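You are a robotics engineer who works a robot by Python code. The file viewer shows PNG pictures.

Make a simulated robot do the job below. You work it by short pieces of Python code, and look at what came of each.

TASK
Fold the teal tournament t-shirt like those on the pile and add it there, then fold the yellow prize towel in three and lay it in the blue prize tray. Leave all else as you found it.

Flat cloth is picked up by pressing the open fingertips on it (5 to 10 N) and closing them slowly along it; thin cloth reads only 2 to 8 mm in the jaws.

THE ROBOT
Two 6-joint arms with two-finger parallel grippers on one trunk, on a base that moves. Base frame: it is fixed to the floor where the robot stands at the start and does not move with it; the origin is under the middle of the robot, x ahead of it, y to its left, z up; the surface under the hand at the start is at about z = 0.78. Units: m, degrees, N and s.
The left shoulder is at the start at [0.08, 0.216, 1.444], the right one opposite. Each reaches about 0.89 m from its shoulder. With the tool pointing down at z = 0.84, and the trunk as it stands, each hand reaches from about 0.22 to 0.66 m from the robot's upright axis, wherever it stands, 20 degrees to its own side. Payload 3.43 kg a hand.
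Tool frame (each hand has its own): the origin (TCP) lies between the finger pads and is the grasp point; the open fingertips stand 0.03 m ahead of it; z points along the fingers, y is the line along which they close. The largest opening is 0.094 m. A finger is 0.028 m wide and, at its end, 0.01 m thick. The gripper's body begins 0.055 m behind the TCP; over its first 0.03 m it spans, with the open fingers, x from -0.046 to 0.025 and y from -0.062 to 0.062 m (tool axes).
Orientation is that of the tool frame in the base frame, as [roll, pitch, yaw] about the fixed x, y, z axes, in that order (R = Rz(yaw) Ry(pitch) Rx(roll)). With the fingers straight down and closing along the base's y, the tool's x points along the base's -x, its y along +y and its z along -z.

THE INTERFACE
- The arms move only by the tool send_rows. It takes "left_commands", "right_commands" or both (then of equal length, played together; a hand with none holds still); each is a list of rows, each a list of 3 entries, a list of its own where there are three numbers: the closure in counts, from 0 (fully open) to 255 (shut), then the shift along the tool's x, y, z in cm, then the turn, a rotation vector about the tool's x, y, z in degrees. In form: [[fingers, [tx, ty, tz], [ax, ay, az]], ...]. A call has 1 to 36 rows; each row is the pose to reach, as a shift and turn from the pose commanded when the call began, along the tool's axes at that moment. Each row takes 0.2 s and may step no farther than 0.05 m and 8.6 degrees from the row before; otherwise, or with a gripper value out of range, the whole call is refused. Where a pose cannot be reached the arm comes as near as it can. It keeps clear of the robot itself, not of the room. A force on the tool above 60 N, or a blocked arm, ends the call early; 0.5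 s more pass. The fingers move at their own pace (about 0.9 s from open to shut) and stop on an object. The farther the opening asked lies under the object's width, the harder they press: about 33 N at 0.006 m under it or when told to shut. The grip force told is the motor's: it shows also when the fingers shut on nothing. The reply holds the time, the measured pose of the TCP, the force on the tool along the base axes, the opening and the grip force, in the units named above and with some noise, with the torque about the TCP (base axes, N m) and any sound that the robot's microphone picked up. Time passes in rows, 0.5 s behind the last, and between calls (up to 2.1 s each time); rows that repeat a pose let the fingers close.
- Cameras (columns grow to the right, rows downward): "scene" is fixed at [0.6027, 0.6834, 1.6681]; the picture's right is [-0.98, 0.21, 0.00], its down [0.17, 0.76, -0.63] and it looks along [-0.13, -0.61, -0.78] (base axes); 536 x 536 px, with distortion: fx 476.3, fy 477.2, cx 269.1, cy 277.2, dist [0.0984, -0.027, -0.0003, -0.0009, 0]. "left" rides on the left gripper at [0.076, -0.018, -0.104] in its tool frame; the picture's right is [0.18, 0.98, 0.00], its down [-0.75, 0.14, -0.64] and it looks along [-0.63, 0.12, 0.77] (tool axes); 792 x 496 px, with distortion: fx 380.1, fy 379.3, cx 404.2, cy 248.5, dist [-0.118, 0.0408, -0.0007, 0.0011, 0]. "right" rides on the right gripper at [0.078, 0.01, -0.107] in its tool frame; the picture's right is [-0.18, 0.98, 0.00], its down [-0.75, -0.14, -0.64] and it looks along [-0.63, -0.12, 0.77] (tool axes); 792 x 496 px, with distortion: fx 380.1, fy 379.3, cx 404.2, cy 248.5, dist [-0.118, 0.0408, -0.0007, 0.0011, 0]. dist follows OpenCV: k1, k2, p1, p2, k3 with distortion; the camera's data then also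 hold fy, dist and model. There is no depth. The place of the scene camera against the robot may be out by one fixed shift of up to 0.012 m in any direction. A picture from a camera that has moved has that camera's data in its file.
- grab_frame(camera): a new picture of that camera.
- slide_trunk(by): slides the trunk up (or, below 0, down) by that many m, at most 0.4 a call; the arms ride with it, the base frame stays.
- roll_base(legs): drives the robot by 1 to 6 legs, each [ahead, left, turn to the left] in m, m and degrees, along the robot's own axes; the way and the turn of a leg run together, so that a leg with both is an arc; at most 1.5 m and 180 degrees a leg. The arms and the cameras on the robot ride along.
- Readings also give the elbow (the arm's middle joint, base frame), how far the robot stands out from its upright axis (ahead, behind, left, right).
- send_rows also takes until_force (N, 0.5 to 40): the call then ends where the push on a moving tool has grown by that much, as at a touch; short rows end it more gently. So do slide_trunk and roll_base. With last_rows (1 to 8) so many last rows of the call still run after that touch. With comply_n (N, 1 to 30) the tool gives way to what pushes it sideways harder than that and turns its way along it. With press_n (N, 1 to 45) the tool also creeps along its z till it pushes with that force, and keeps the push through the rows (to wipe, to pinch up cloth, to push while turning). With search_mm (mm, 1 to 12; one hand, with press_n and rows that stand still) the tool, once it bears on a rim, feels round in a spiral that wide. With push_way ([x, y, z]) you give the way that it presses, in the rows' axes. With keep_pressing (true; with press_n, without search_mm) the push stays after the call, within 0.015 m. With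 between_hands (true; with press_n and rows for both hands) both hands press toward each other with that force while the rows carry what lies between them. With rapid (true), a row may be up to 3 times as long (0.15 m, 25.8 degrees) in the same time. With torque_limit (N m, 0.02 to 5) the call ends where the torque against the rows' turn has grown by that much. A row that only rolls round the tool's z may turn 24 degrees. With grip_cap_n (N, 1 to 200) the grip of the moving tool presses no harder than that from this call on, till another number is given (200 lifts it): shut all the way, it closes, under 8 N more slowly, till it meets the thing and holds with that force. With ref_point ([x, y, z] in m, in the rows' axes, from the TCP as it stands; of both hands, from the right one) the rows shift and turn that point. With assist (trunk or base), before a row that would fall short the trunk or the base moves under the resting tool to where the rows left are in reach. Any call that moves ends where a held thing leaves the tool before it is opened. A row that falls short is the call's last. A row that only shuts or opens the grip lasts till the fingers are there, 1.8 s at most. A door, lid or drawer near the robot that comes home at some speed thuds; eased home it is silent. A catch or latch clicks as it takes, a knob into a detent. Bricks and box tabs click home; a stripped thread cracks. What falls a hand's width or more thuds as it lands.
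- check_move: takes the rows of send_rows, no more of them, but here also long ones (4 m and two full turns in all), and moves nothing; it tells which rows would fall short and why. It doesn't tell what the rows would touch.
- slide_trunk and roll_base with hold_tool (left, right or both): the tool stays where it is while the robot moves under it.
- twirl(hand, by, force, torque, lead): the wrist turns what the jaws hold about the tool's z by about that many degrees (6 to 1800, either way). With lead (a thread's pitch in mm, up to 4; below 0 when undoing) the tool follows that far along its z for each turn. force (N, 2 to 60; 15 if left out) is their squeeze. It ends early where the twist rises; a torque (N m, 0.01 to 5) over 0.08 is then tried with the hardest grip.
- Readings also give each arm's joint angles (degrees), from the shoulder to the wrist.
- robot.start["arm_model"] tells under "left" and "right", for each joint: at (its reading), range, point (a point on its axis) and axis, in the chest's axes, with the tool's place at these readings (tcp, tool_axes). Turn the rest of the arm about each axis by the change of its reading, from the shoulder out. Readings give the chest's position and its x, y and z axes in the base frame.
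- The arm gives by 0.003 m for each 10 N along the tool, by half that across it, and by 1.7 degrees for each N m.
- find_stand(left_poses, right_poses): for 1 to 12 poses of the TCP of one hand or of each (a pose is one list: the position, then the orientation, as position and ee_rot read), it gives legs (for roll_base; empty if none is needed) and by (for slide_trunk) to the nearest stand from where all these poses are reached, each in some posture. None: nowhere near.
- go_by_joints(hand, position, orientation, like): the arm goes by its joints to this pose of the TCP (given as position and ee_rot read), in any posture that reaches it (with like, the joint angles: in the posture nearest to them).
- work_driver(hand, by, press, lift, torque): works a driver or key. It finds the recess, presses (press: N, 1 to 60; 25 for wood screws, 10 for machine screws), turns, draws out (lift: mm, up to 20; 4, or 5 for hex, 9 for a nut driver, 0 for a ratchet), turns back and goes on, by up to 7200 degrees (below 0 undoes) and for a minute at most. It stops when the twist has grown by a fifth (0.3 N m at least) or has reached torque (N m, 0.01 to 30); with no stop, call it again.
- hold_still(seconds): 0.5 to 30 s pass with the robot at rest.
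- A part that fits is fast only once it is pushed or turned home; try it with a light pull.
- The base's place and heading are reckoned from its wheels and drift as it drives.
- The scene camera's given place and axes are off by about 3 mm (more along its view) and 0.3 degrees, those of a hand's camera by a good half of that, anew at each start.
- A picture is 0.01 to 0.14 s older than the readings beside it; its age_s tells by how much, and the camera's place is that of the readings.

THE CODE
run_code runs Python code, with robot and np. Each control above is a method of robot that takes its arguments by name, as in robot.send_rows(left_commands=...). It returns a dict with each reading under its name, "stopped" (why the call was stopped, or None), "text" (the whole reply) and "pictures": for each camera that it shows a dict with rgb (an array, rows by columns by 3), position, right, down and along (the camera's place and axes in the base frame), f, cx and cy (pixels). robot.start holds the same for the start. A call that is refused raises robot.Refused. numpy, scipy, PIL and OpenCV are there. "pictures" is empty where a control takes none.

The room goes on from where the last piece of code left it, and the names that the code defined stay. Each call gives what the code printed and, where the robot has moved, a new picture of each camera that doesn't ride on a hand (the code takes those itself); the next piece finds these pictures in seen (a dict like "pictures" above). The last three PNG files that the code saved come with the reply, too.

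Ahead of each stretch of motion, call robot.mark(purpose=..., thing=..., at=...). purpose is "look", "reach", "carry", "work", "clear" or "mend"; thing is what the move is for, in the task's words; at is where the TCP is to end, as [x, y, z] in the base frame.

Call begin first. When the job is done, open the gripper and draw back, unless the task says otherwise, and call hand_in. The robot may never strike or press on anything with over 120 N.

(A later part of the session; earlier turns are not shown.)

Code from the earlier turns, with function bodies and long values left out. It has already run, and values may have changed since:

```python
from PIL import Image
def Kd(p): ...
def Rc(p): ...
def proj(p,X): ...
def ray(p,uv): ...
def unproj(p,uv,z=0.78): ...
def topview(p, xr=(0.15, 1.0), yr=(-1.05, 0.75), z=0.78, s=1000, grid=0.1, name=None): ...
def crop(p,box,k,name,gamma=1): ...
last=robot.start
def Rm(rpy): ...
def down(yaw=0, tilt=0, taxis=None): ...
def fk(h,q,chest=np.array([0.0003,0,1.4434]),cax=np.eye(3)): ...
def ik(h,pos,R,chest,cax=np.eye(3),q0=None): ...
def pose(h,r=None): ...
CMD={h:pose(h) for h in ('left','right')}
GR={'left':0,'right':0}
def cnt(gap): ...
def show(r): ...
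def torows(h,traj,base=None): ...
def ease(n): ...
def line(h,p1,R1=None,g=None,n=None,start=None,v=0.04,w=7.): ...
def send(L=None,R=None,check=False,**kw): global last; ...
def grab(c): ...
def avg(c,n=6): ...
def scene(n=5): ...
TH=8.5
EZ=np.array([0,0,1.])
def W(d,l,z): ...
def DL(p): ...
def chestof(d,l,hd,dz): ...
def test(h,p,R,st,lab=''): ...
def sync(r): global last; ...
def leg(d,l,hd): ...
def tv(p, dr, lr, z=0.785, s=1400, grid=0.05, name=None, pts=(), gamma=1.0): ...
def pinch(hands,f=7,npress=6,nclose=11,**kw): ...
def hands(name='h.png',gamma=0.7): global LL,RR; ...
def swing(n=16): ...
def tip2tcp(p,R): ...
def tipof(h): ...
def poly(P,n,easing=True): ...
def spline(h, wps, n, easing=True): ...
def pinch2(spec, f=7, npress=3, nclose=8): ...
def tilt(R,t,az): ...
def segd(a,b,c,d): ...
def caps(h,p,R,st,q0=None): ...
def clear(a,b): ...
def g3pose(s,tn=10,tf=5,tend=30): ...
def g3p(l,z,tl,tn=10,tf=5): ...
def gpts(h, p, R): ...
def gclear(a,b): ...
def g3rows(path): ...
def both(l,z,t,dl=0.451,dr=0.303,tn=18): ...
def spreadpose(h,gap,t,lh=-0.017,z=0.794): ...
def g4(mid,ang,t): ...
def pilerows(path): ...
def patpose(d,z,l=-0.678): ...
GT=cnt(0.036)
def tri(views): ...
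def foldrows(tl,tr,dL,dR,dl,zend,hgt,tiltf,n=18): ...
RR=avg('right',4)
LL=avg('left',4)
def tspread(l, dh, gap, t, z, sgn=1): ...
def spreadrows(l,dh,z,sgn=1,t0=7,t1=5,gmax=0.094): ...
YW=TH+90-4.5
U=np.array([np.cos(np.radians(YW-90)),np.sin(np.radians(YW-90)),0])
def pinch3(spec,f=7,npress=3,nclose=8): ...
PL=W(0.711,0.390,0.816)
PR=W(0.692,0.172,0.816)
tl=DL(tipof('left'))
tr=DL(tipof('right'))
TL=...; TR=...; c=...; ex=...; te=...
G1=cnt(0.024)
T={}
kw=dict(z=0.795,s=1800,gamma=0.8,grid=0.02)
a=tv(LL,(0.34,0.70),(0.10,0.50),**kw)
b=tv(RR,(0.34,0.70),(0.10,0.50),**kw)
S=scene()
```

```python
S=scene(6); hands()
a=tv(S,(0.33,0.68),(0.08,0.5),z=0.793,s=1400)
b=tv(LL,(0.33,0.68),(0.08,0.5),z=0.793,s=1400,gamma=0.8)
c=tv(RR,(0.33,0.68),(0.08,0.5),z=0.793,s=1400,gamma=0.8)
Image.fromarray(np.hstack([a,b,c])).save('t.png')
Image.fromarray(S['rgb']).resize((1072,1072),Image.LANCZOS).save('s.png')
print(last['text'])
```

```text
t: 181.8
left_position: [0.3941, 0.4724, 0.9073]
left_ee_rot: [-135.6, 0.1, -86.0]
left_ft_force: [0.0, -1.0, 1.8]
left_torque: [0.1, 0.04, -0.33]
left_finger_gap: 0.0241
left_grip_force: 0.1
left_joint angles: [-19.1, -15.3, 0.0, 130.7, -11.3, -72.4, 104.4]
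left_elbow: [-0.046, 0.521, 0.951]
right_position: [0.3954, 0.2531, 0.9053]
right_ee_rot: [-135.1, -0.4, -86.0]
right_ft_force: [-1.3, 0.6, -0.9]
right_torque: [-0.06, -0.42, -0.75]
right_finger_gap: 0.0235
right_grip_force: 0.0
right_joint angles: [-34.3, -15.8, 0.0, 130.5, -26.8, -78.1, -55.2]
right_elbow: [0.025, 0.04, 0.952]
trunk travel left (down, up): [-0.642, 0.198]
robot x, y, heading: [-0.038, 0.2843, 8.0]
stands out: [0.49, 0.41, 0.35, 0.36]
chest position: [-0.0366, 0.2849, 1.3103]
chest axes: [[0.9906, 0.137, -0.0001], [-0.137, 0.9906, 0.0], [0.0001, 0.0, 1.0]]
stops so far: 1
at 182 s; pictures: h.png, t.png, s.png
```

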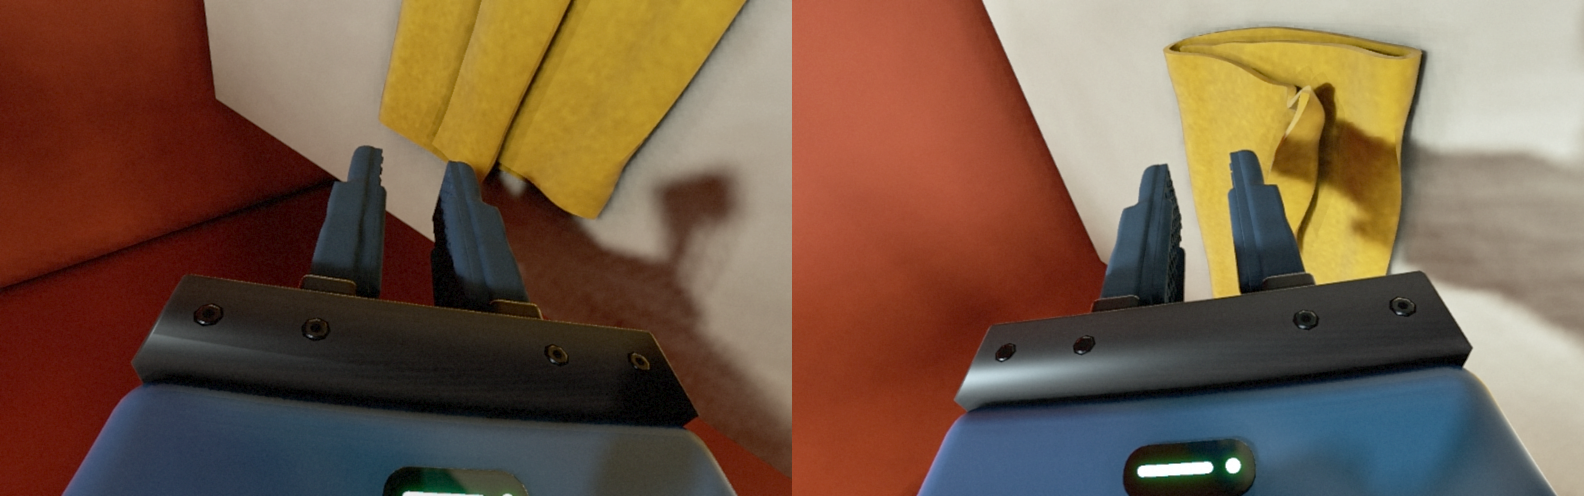

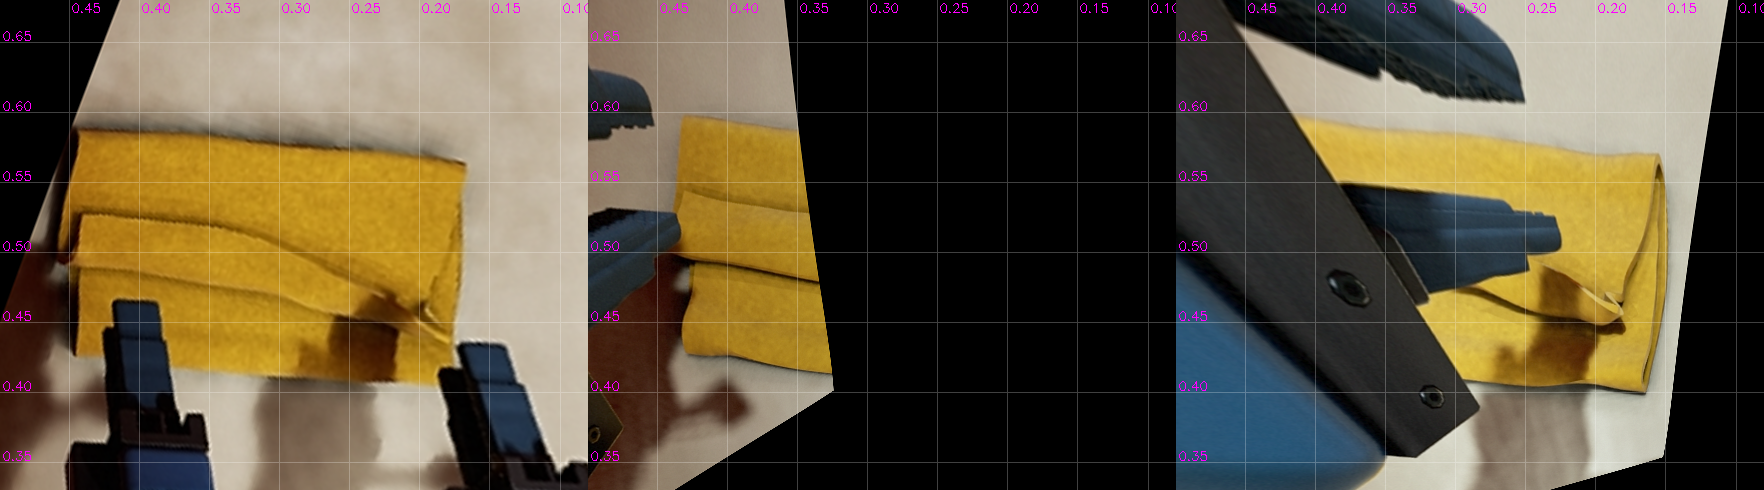

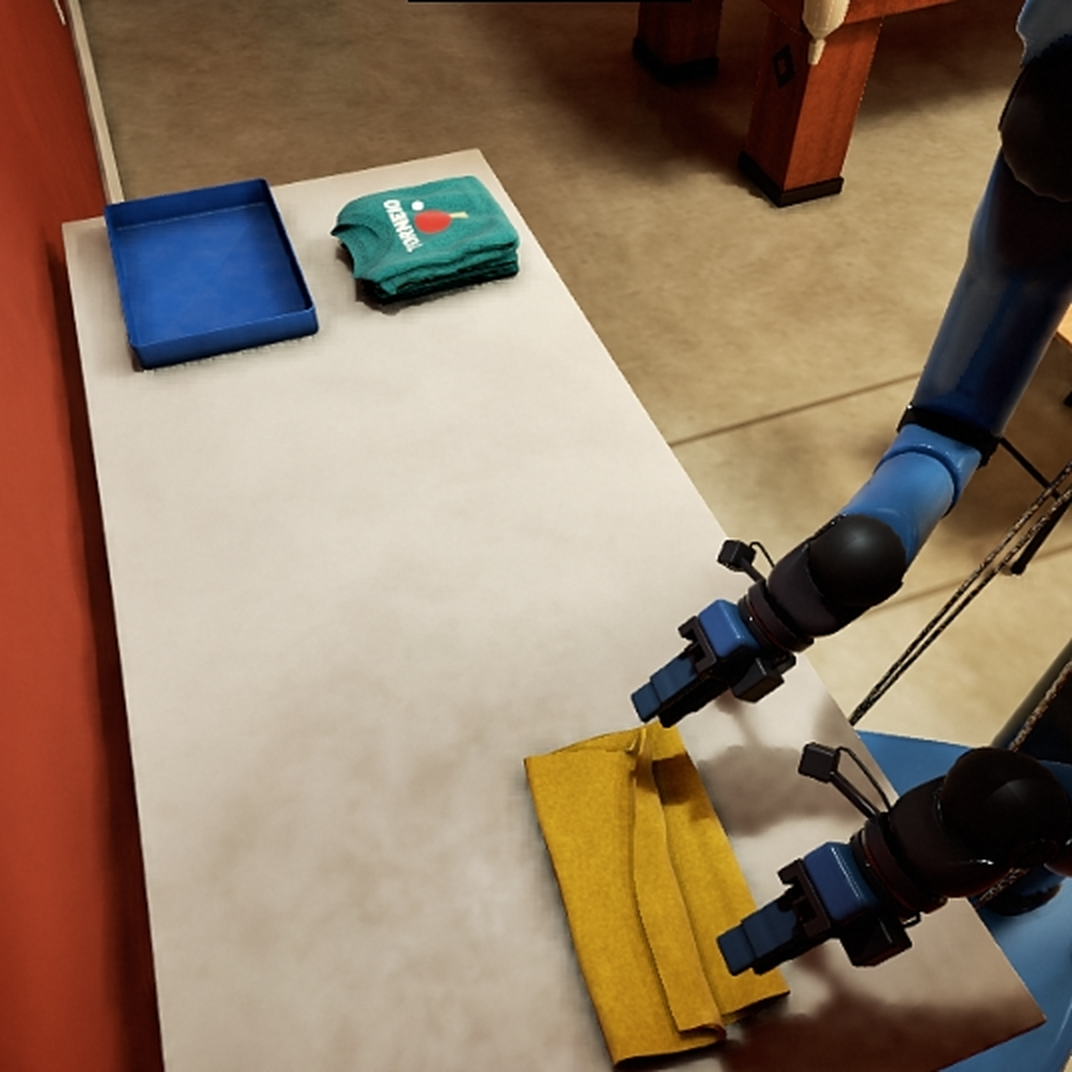

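```python
SP={'left':(0.39,0.553),'right':(0.215,0.518)}
def appr(h,z=0.799):
    l,dh=SP[h]
    pa,Ra=tspread(l,dh,0,2,0.85,-1); pb,Rb=tspread(l,dh,0,7,z,-1); pm,Rm=tspread(l,dh,0,7,z+0.018,-1)
    return spline(h,[(pa,Ra,255),(pm,Rm,255),(pb,Rb,255)],11)
A={h:appr(h) for h in SP}
B={h:spreadrows(*SP[h],0.797,-1) for h in SP}
r=send(A['left']+B['left'],A['right']+B['right'],check=True)
for h in SP:
    print(h,[np.round(DL(p+R.apply([0,0,0.03])),3).tolist() for p,R,g in A[h]])
Image.fromarray(RR['rgb'][0:300,330:680]).resize((1050,900),Image.LANCZOS).save('c.png')
```

```text
right hand would fall short: row 9 (row 9: joint 5 at its end (1 is at the shoulder); short by 0.009 m and 5.0 degrees; another posture of the arm reaches the last pose; with assist the robot looks for a place from which the rows are in reach)
left [[0.489, 0.405, 0.885], [0.5, 0.403, 0.883], [0.512, 0.4, 0.88], [0.523, 0.397, 0.877], [0.533, 0.395, 0.872], [0.54, 0.393, 0.867], [0.545, 0.391, 0.86], [0.548, 0.391, 0.854], [0.548, 0.39, 0.841], [0.548, 0.39, 0.816], [0.548, 0.39, 0.8]]
right [[0.458, 0.193, 0.883], [0.468, 0.197, 0.881], [0.479, 0.201, 0.879], [0.49, 0.206, 0.875], [0.499, 0.209, 0.871], [0.506, 0.212, 0.866], [0.51, 0.214, 0.86], [0.513, 0.215, 0.854], [0.513, 0.215, 0.842], [0.513, 0.215, 0.816], [0.513, 0.215, 0.8]]
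at 182 s; pictures: scene, c.png
```

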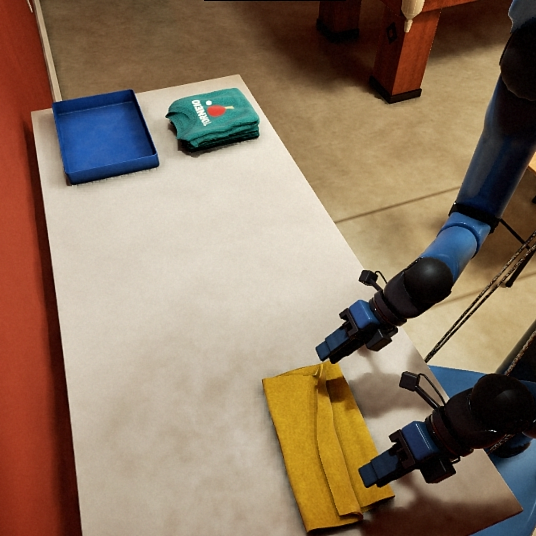

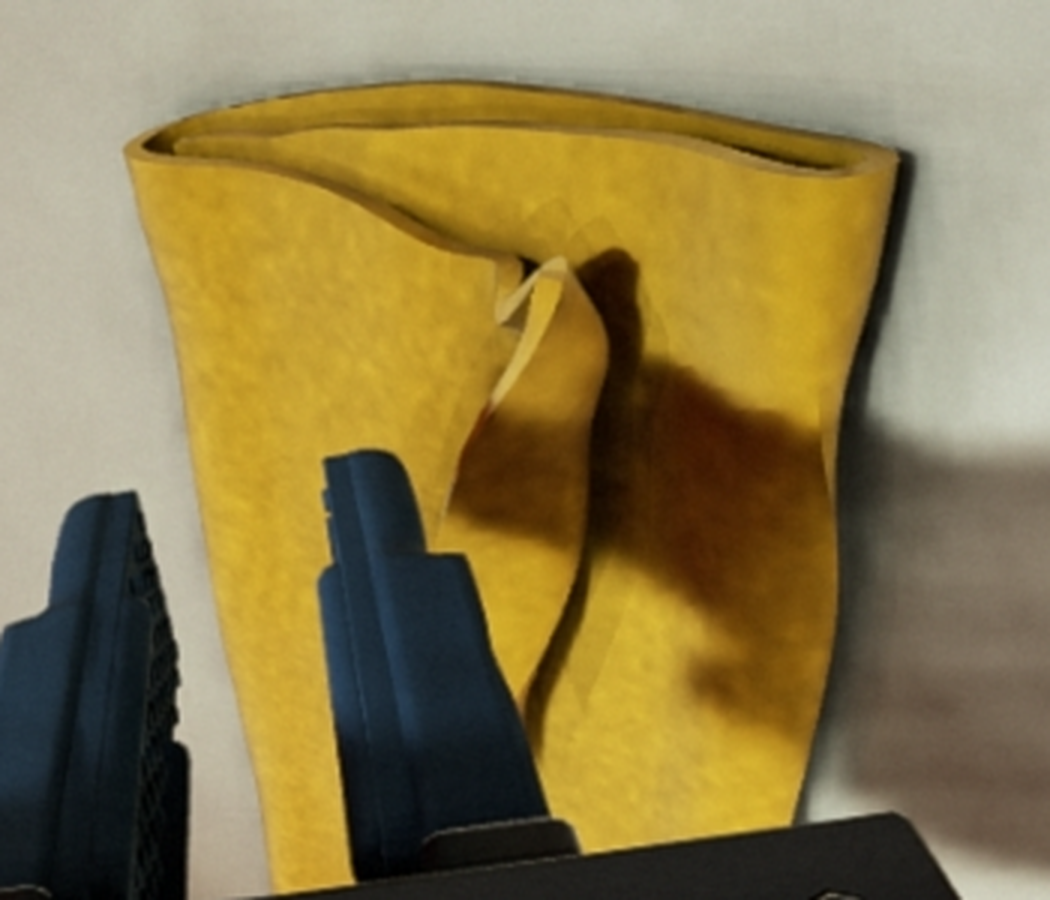

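```python
SP={'left':(0.39,0.563),'right':(0.215,0.520)}
def appr(h,z=0.799):
    l,dh=SP[h]
    pa,Ra=tspread(l,dh,0,-12,0.845,-1); pb,Rb=tspread(l,dh,0,6,z,-1); pm,Rm=tspread(l,dh,0,1,z+0.016,-1)
    return spline(h,[(pa,Ra,255),(pm,Rm,255),(pb,Rb,255)],11)
A={h:appr(h) for h in SP}
B={h:spreadrows(*SP[h],0.797,-1,t0=6) for h in SP}
r=send(A['left']+B['left'],A['right']+B['right'],check=True)
if 'every row' in r['text']:
    robot.mark(purpose='mend',thing='yellow prize towel',at=[float(x) for x in A['right'][-1][0]])
    send(A['left'],A['right'])
    hands()
```

```text
every row is in reach
t 184.4 stopped None
  left [0.4974, 0.4697, 0.83] [174.2, 0.2, -85.7] F [-2.6, -1.5, 2.2] gap 0.0 gf 25.1 elb [0.201, 0.495, 0.999]
  right [0.4805, 0.2891, 0.8297] [174.0, -0.1, -85.8] F [1.2, -0.1, 1.8] gap 0.0 gf 25.7 elb [0.217, 0.153, 0.984]
  base [-0.038, 0.2843, 8.0] chest [-0.036, 0.2848, 1.3103]
   ["left joints allow a turn about the tool's z of: [270.0, -70.0]", "right joints allow a turn about the tool's z of: [240.0, -100.0]", 'stops so far: 1']
at 184 s; pictures: scene, h.png
```

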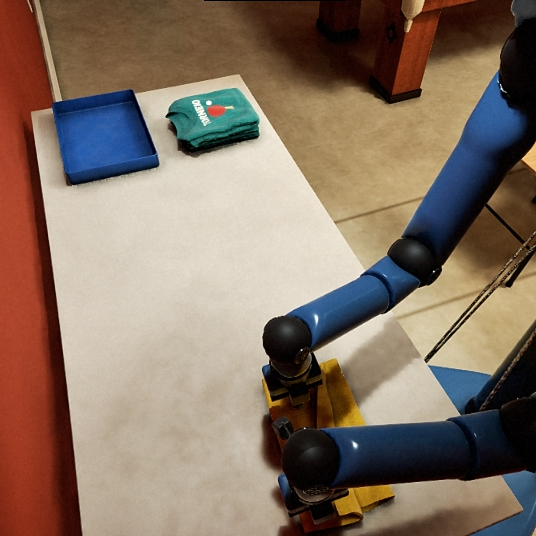

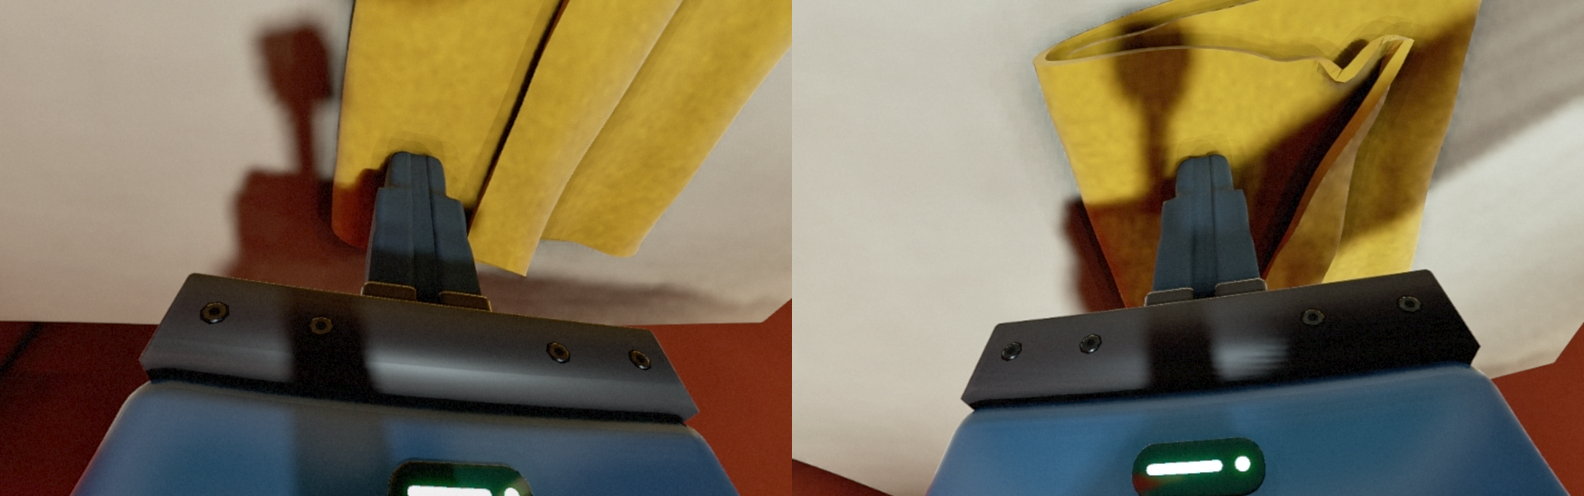

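```python
robot.mark(purpose='mend',thing='yellow prize towel',at=[float(x) for x in B['right'][-1][0]])
send(B['left'],B['right'],press_n=7)
hands()
for h in SP: print(h,np.round(DL(tipof(h)),3))
```

```text
t 188.3 stopped None
  left [0.4472, 0.4656, 0.8216] [179.5, 0.2, -85.7] F [-1.9, 0.9, 6.7] gap 0.094 gf 0.2 elb [0.137, 0.497, 0.968]
  right [0.43, 0.286, 0.8221] [179.2, 0.1, -85.9] F [2.0, 0.6, 3.9] gap 0.0937 gf 0.1 elb [0.161, 0.132, 0.961]
  base [-0.038, 0.2843, 8.0] chest [-0.0373, 0.2846, 1.3103]
   ["left joints allow a turn about the tool's z of: [270.0, -70.0]", "right joints allow a turn about the tool's z of: [230.0, -100.0]", 'stops so far: 1']
left [0.511 0.395 0.792]
right [0.467 0.219 0.792]
at 188 s; pictures: scene, h.png
```

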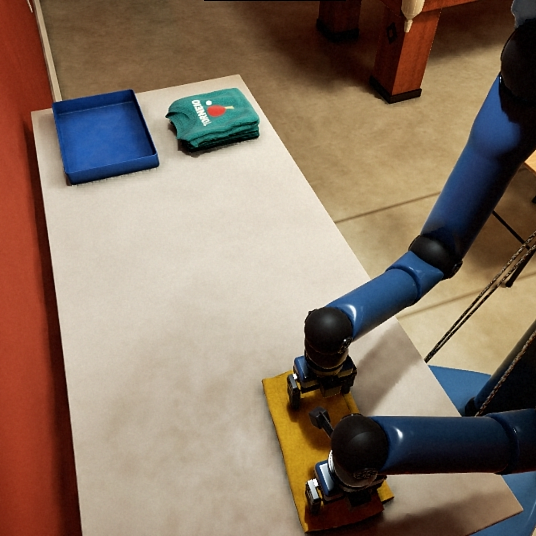

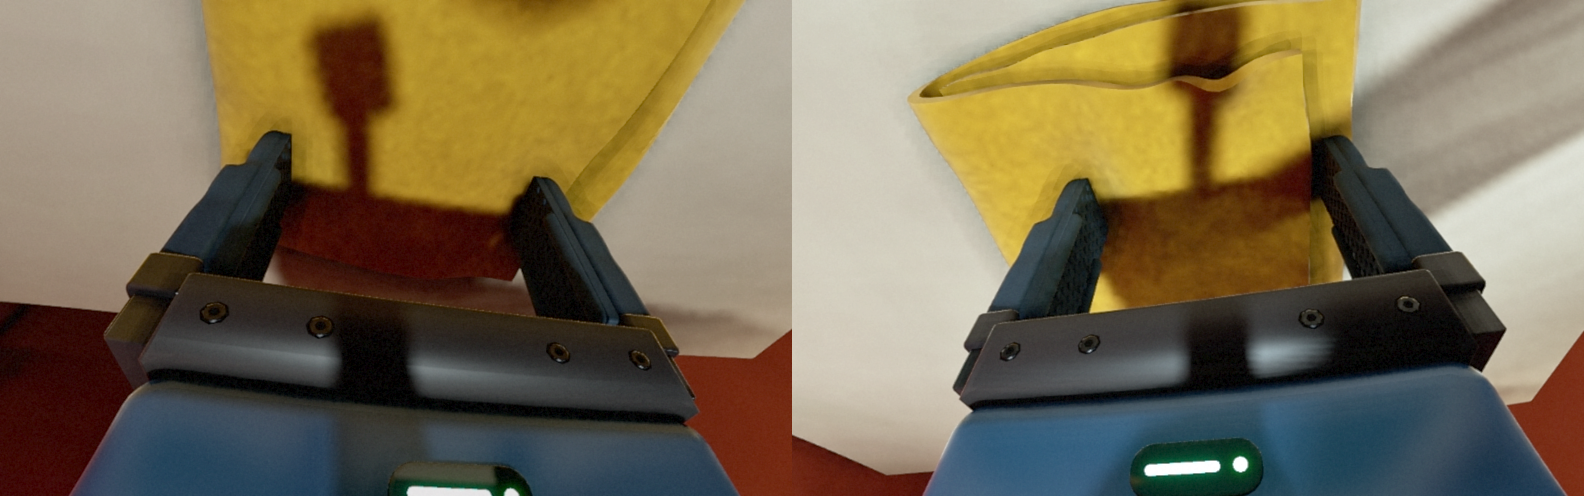

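```python
S=scene(6); hands()
a=tv(S,(0.33,0.68),(0.08,0.5),z=0.793,s=1400)
b=tv(LL,(0.33,0.68),(0.08,0.5),z=0.793,s=1400,gamma=0.7)
c=tv(RR,(0.33,0.68),(0.08,0.5),z=0.793,s=1400,gamma=0.7)
Image.fromarray(np.hstack([a,b,c])).save('t.png')
b=tv(LL,(0.38,0.62),(0.24,0.48),z=0.793,s=3200,gamma=0.55,grid=0.02)
c=tv(RR,(0.36,0.60),(0.12,0.36),z=0.793,s=3200,gamma=0.55,grid=0.02)
Image.fromarray(np.hstack([b,c[:b.shape[0]]])).save('t2.png')
```

```text
at 188 s; pictures: h.png, t.png, t2.png
```

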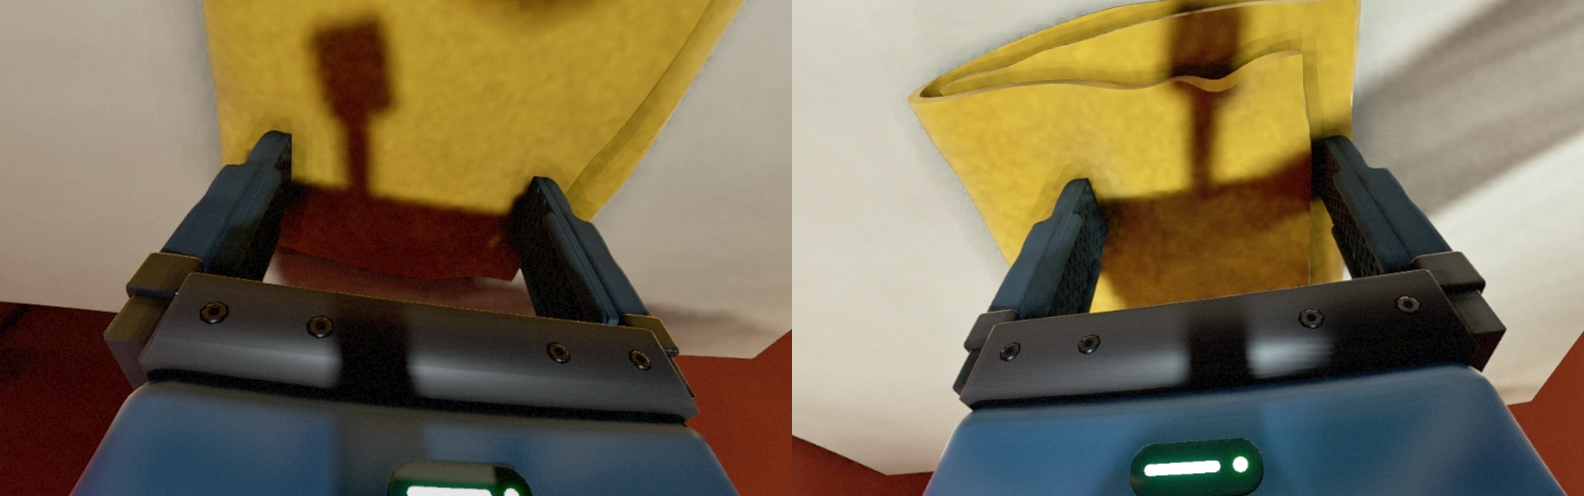

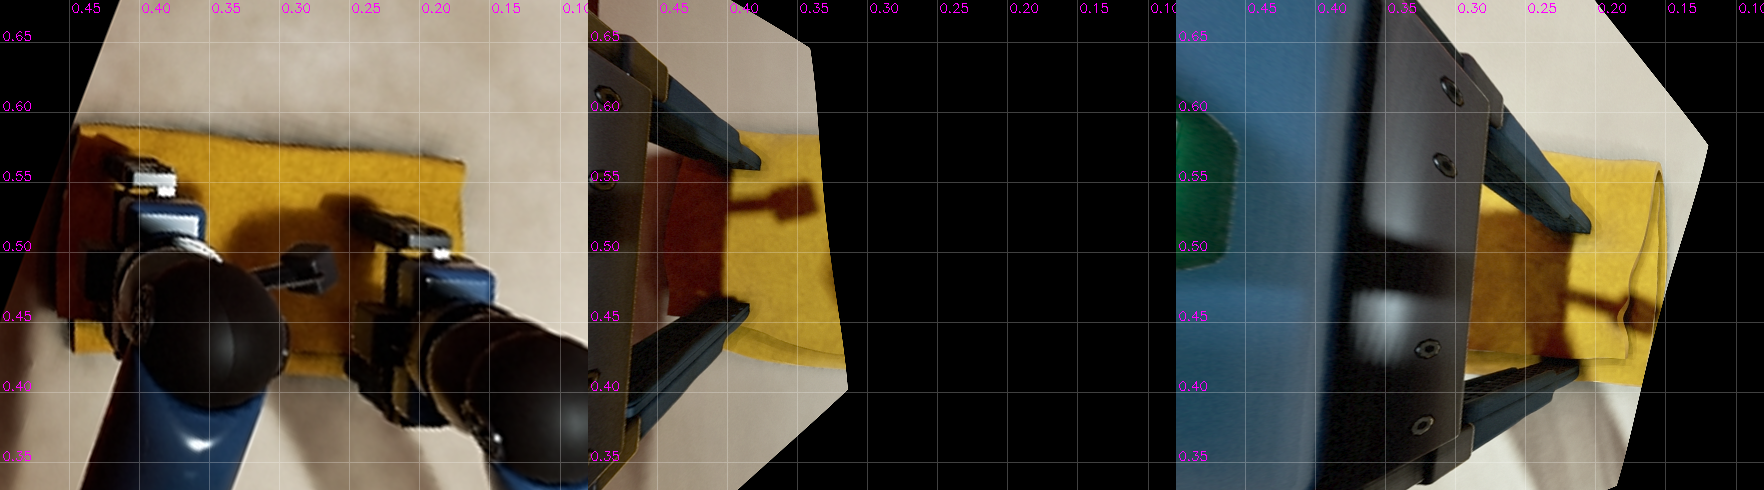

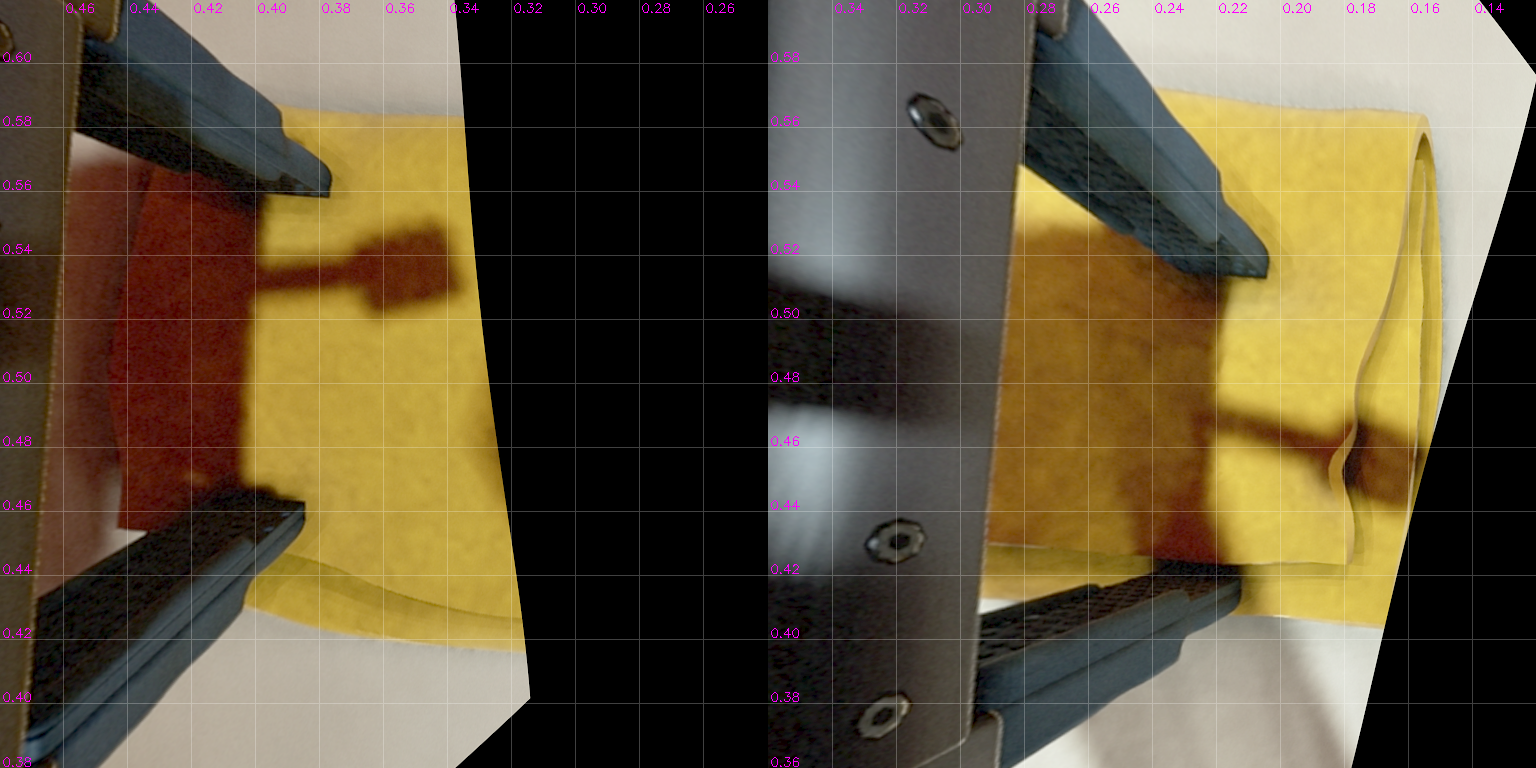

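```python
PT={'left':(0.4845,0.393),'right':(0.4595,0.203)}
RV=down(YW); g55=cnt(0.055)
A={}
for h,(d,l) in PT.items():
    p0=tipof(h); p1=W(d,l,0.7965)
    up=np.r_[p0[:2],0.806]
    A[h]=[(tip2tcp(np.r_[p0[:2],0.801],RV),RV,GR[h]),(tip2tcp(up*0.9+0.1*np.r_[p1[:2],0.826],RV),RV,GR[h]),
          (tip2tcp(np.r_[(p0*0.55+p1*0.45)[:2],0.811],RV),RV,g55),(tip2tcp(np.r_[(p0*0.2+p1*0.8)[:2],0.810],RV),RV,g55),
          (tip2tcp(np.r_[p1[:2],0.807],RV),RV,g55),(tip2tcp(np.r_[p1[:2],0.803],RV),RV,g55),(tip2tcp(p1,RV),RV,g55)]
r=send(A['left'],A['right'],check=True)
if 'every row' in r['text']:
    robot.mark(purpose='reach',thing='yellow prize towel',at=[float(x) for x in A['right'][-1][0]])
    send(A['left'],A['right'])
    hands()
    b=tv(LL,(0.38,0.62),(0.24,0.48),z=0.793,s=3200,gamma=0.55,grid=0.02)
    c=tv(RR,(0.36,0.60),(0.12,0.36),z=0.793,s=3200,gamma=0.55,grid=0.02)
    Image.fromarray(np.hstack([b,c[:b.shape[0]]])).save('t2.png')
```

```text
every row is in reach
t 190.1 stopped None
  left [0.4208, 0.4602, 0.8246] [179.6, 0.1, -86.1] F [-2.9, -0.4, 3.1] gap 0.0551 gf 0.0 elb [0.112, 0.497, 0.96]
  right [0.424, 0.2683, 0.8252] [179.9, -0.1, -86.1] F [1.8, 0.4, 3.7] gap 0.0548 gf 0.0 elb [0.149, 0.123, 0.957]
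  base [-0.038, 0.2843, 8.0] chest [-0.0367, 0.2848, 1.3103]
   ["left joints allow a turn about the tool's z of: [270.0, -70.0]", "right joints allow a turn about the tool's z of: [230.0, -100.0]", 'stops so far: 1']
at 190 s; pictures: scene, h.png, t2.png
```

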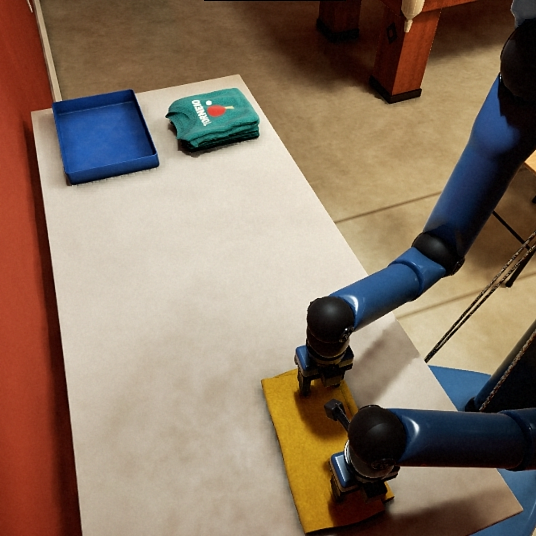

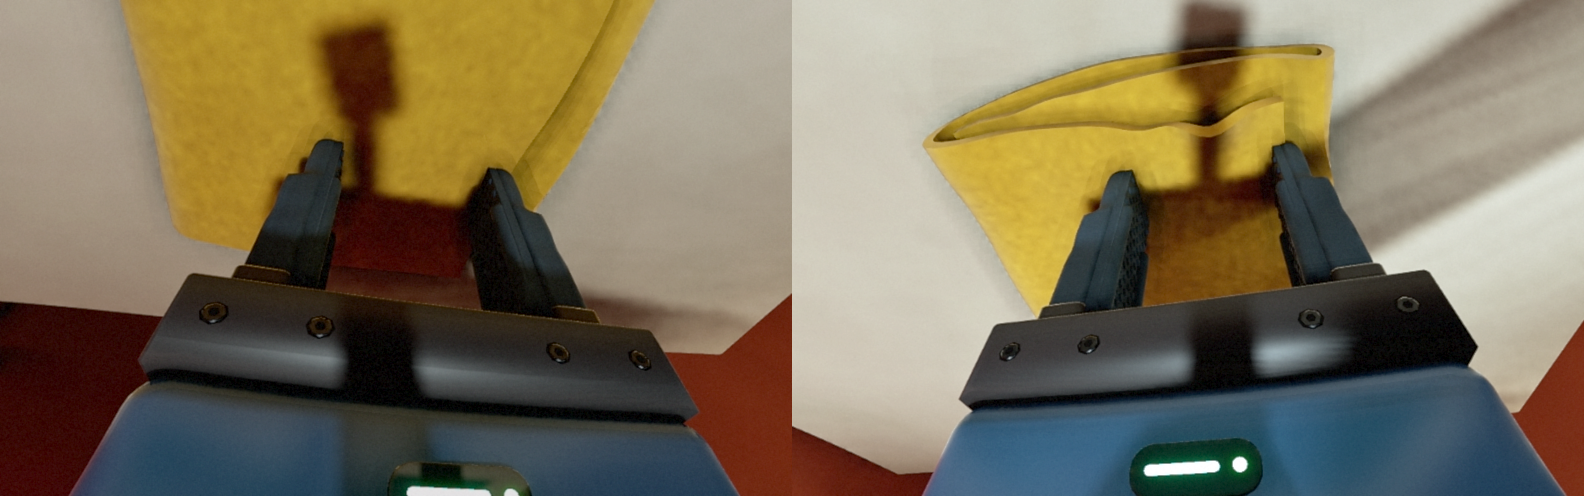

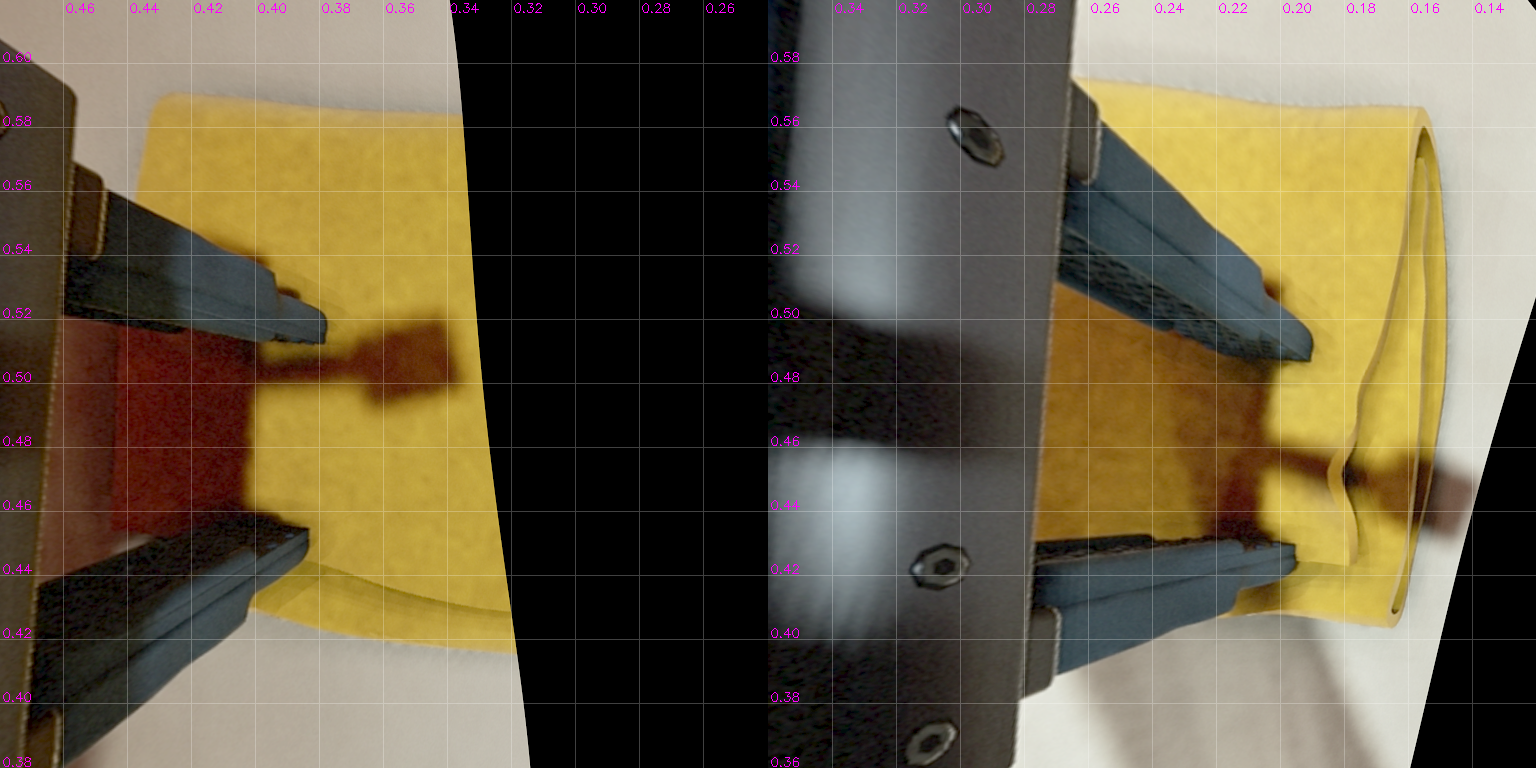

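```python
robot.mark(purpose='reach',thing='yellow prize towel',at=[float(x) for x in CMD['right'][0]+0.018*U])
pinch3({'left':0.018*U,'right':0.018*U},f=8)
hands()
for h in SP: print(h,np.round(DL(tipof(h)),3))
```

```text
t 193.1 stopped None
  left [0.438, 0.4612, 0.8233] [179.7, -0.5, -86.1] F [-4.3, -3.7, 7.4] gap 0.013 gf 33.2 elb [0.128, 0.497, 0.965]
  right [0.4416, 0.2707, 0.8213] [179.8, 0.2, -85.9] F [-1.8, 1.0, 8.9] gap 0.0139 gf 33.6 elb [0.164, 0.129, 0.961]
  base [-0.038, 0.2843, 8.0] chest [-0.0383, 0.2844, 1.3103]
   ["left joints allow a turn about the tool's z of: [270.0, -70.0]", "right joints allow a turn about the tool's z of: [240.0, -100.0]", 'stops so far: 1']
left [0.501 0.391 0.793]
right [0.477 0.203 0.791]
at 193 s; pictures: scene, h.png
```

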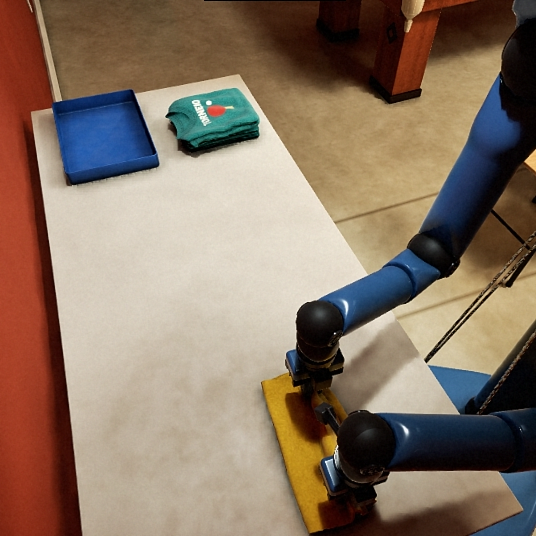

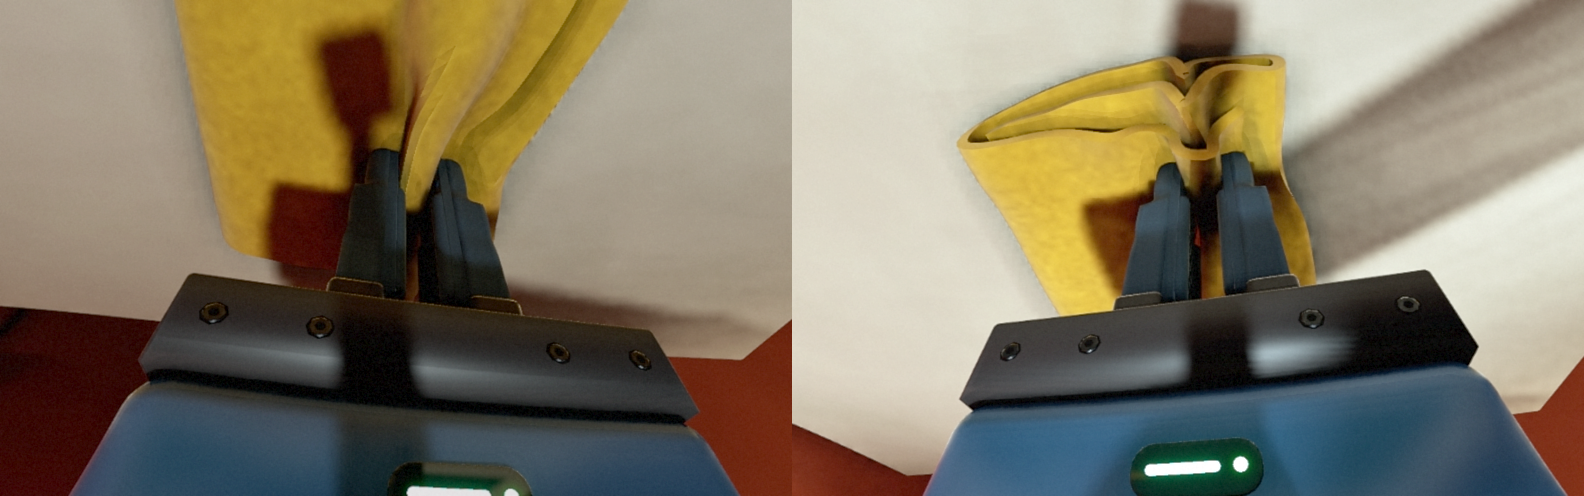

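```python
T0={h:tipof(h) for h in SP}
A={}
for h in SP:
    R1=tilt(down(YW),6,YW-90)
    A[h]=line(h,tip2tcp(np.r_[T0[h][:2],0.835]+0.012*U,R1),R1,255,n=5)
r=send(A['left'],A['right'],check=True)
if 'every row' in r['text']:
    robot.mark(purpose='carry',thing='yellow prize towel',at=[float(x) for x in A['right'][-1][0]])
    send(A['left'],A['right'])
    hands()
S=scene(6)
a=tv(S,(0.2,0.95),(-1.05,-0.45),z=0.823,s=1200)
Image.fromarray(a).save('t.png')
```

```text
every row is in reach
t 194.6 stopped None
  left [0.4476, 0.4618, 0.8618] [-174.3, 0.5, -86.0] F [-0.1, -2.2, -1.0] gap 0.0122 gf 32.8 elb [0.126, 0.495, 0.964]
  right [0.4511, 0.2713, 0.8617] [-174.1, -0.3, -86.0] F [0.8, 0.8, 0.6] gap 0.0136 gf 32.2 elb [0.163, 0.13, 0.961]
  base [-0.038, 0.2843, 8.0] chest [-0.0363, 0.2849, 1.3103]
   ["left joints allow a turn about the tool's z of: [270.0, -70.0]", "right joints allow a turn about the tool's z of: [240.0, -100.0]", 'stops so far: 1']
at 195 s; pictures: scene, h.png, t.png
```

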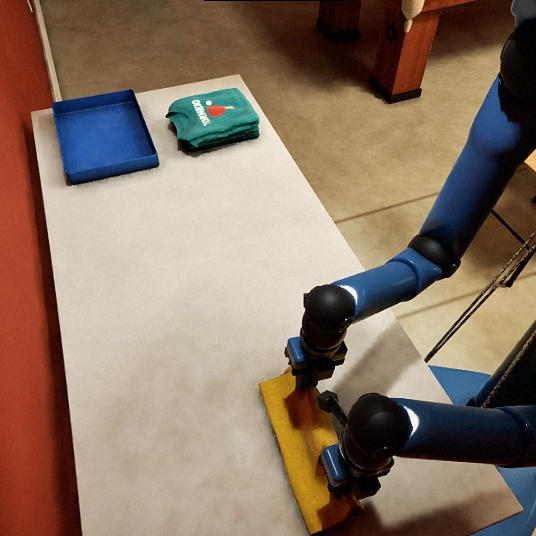

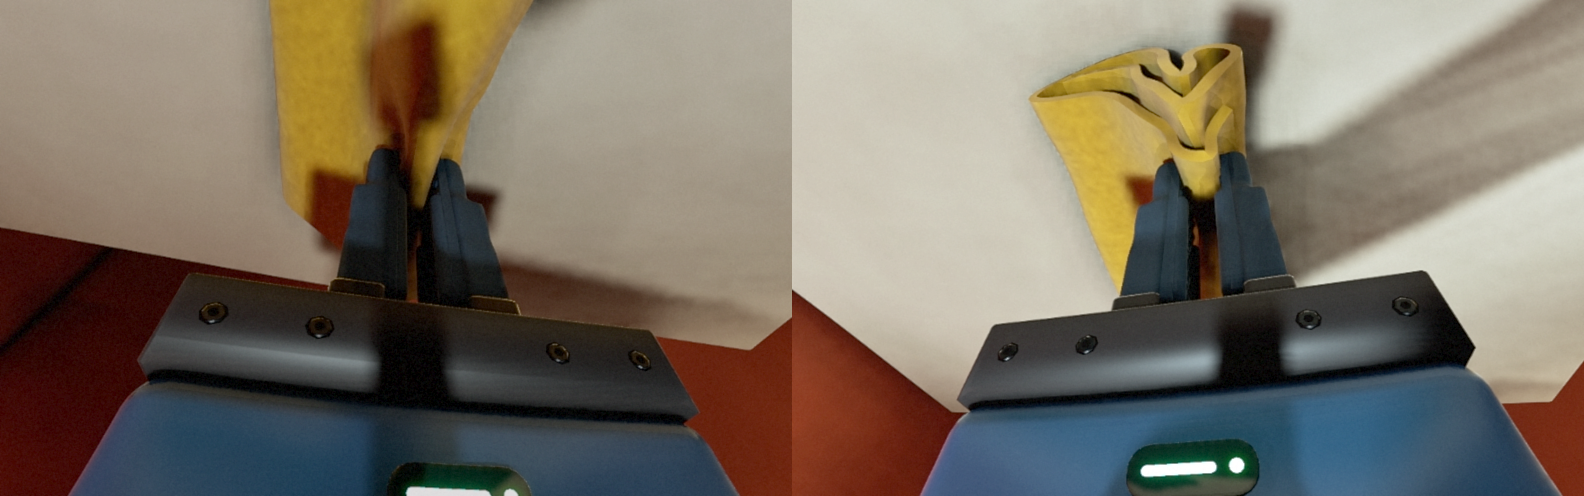

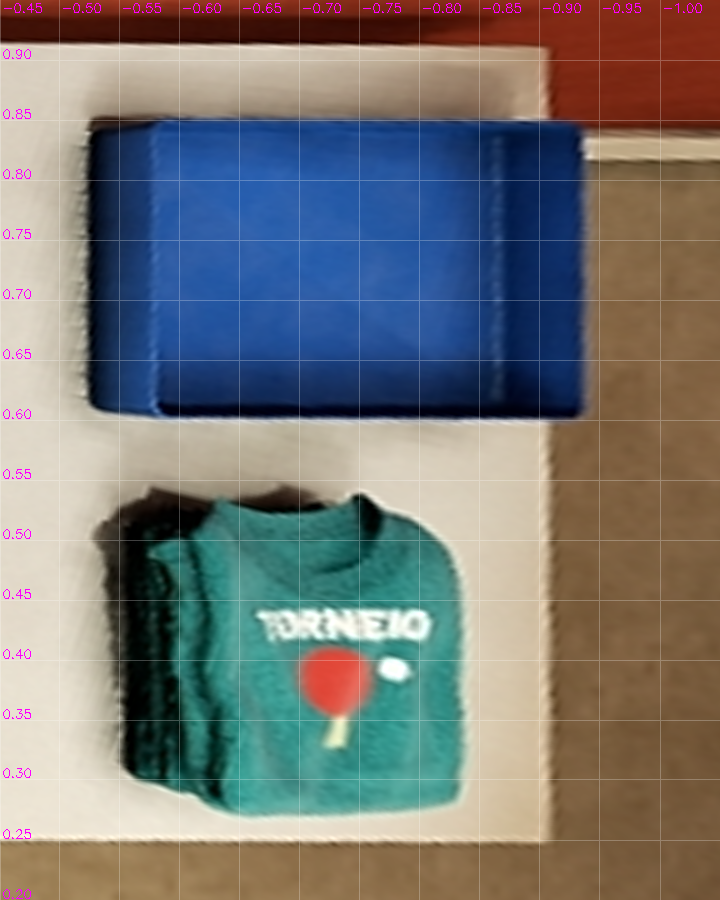

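```python
HW=np.linalg.norm((T0['left']-T0['right'])[:2])/2
print(HW)
def pair(d,l,z,t,rot=0.0):
    # rot: extra turn of the towel (deg, ccw) from square
    out={}
    for h,s in (('left',1),('right',-1)):
        a=np.radians(2.0-rot)
        yw=TH+90+rot
        R=tilt(down(yw),t,yw-90)
        out[h]=(tip2tcp(W(d+s*HW*np.sin(a),l+s*HW*np.cos(a),z),R),R)
    return out
wp=[pair(0.545,0.293,0.885,16,-4.0),pair(0.60,0.287,0.945,26,-2),pair(0.67,0.282,0.975,32,-0.5)]
A={h:spline(h,[(*w[h],255) for w in wp],12) for h in SP}
print([round(float(np.linalg.norm(a[0]-b[0])),4) for a,b in zip(A['left'],A['right'])])
r=send(A['left'],A['right'],check=True)
if 'every row' in r['text']:
    robot.mark(purpose='carry',thing='yellow prize towel',at=[float(x) for x in A['right'][-1][0]])
    send(A['left'],A['right'])
    hands()
    S=scene(4); Image.fromarray(S['rgb'][300:536,100:400]).resize((1200,944),Image.LANCZOS).save('c.png')
```

```text
0.09508287871901998
[0.1902, 0.1902, 0.1902, 0.1902, 0.1901, 0.1902, 0.1902, 0.1902, 0.1902, 0.1902, 0.1902, 0.1902]
every row is in reach
t 197.7 stopped None
  left [0.597, 0.4695, 0.9967] [-148.1, 0.6, -82.2] F [-1.9, -2.5, 1.1] gap 0.0119 gf 31.7 elb [0.216, 0.485, 1.009]
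  right [0.616, 0.2809, 0.9971] [-148.2, -0.4, -82.1] F [-0.8, 1.2, -1.8] gap 0.0128 gf 29.4 elb [0.257, 0.16, 1.006]
  base [-0.038, 0.2843, 8.0] chest [-0.0364, 0.2849, 1.3103]
   ["left joints allow a turn about the tool's z of: [270.0, -70.0]", "right joints allow a turn about the tool's z of: [250.0, -90.0]", 'stops so far: 1']
at 198 s; pictures: scene, h.png, c.png
```

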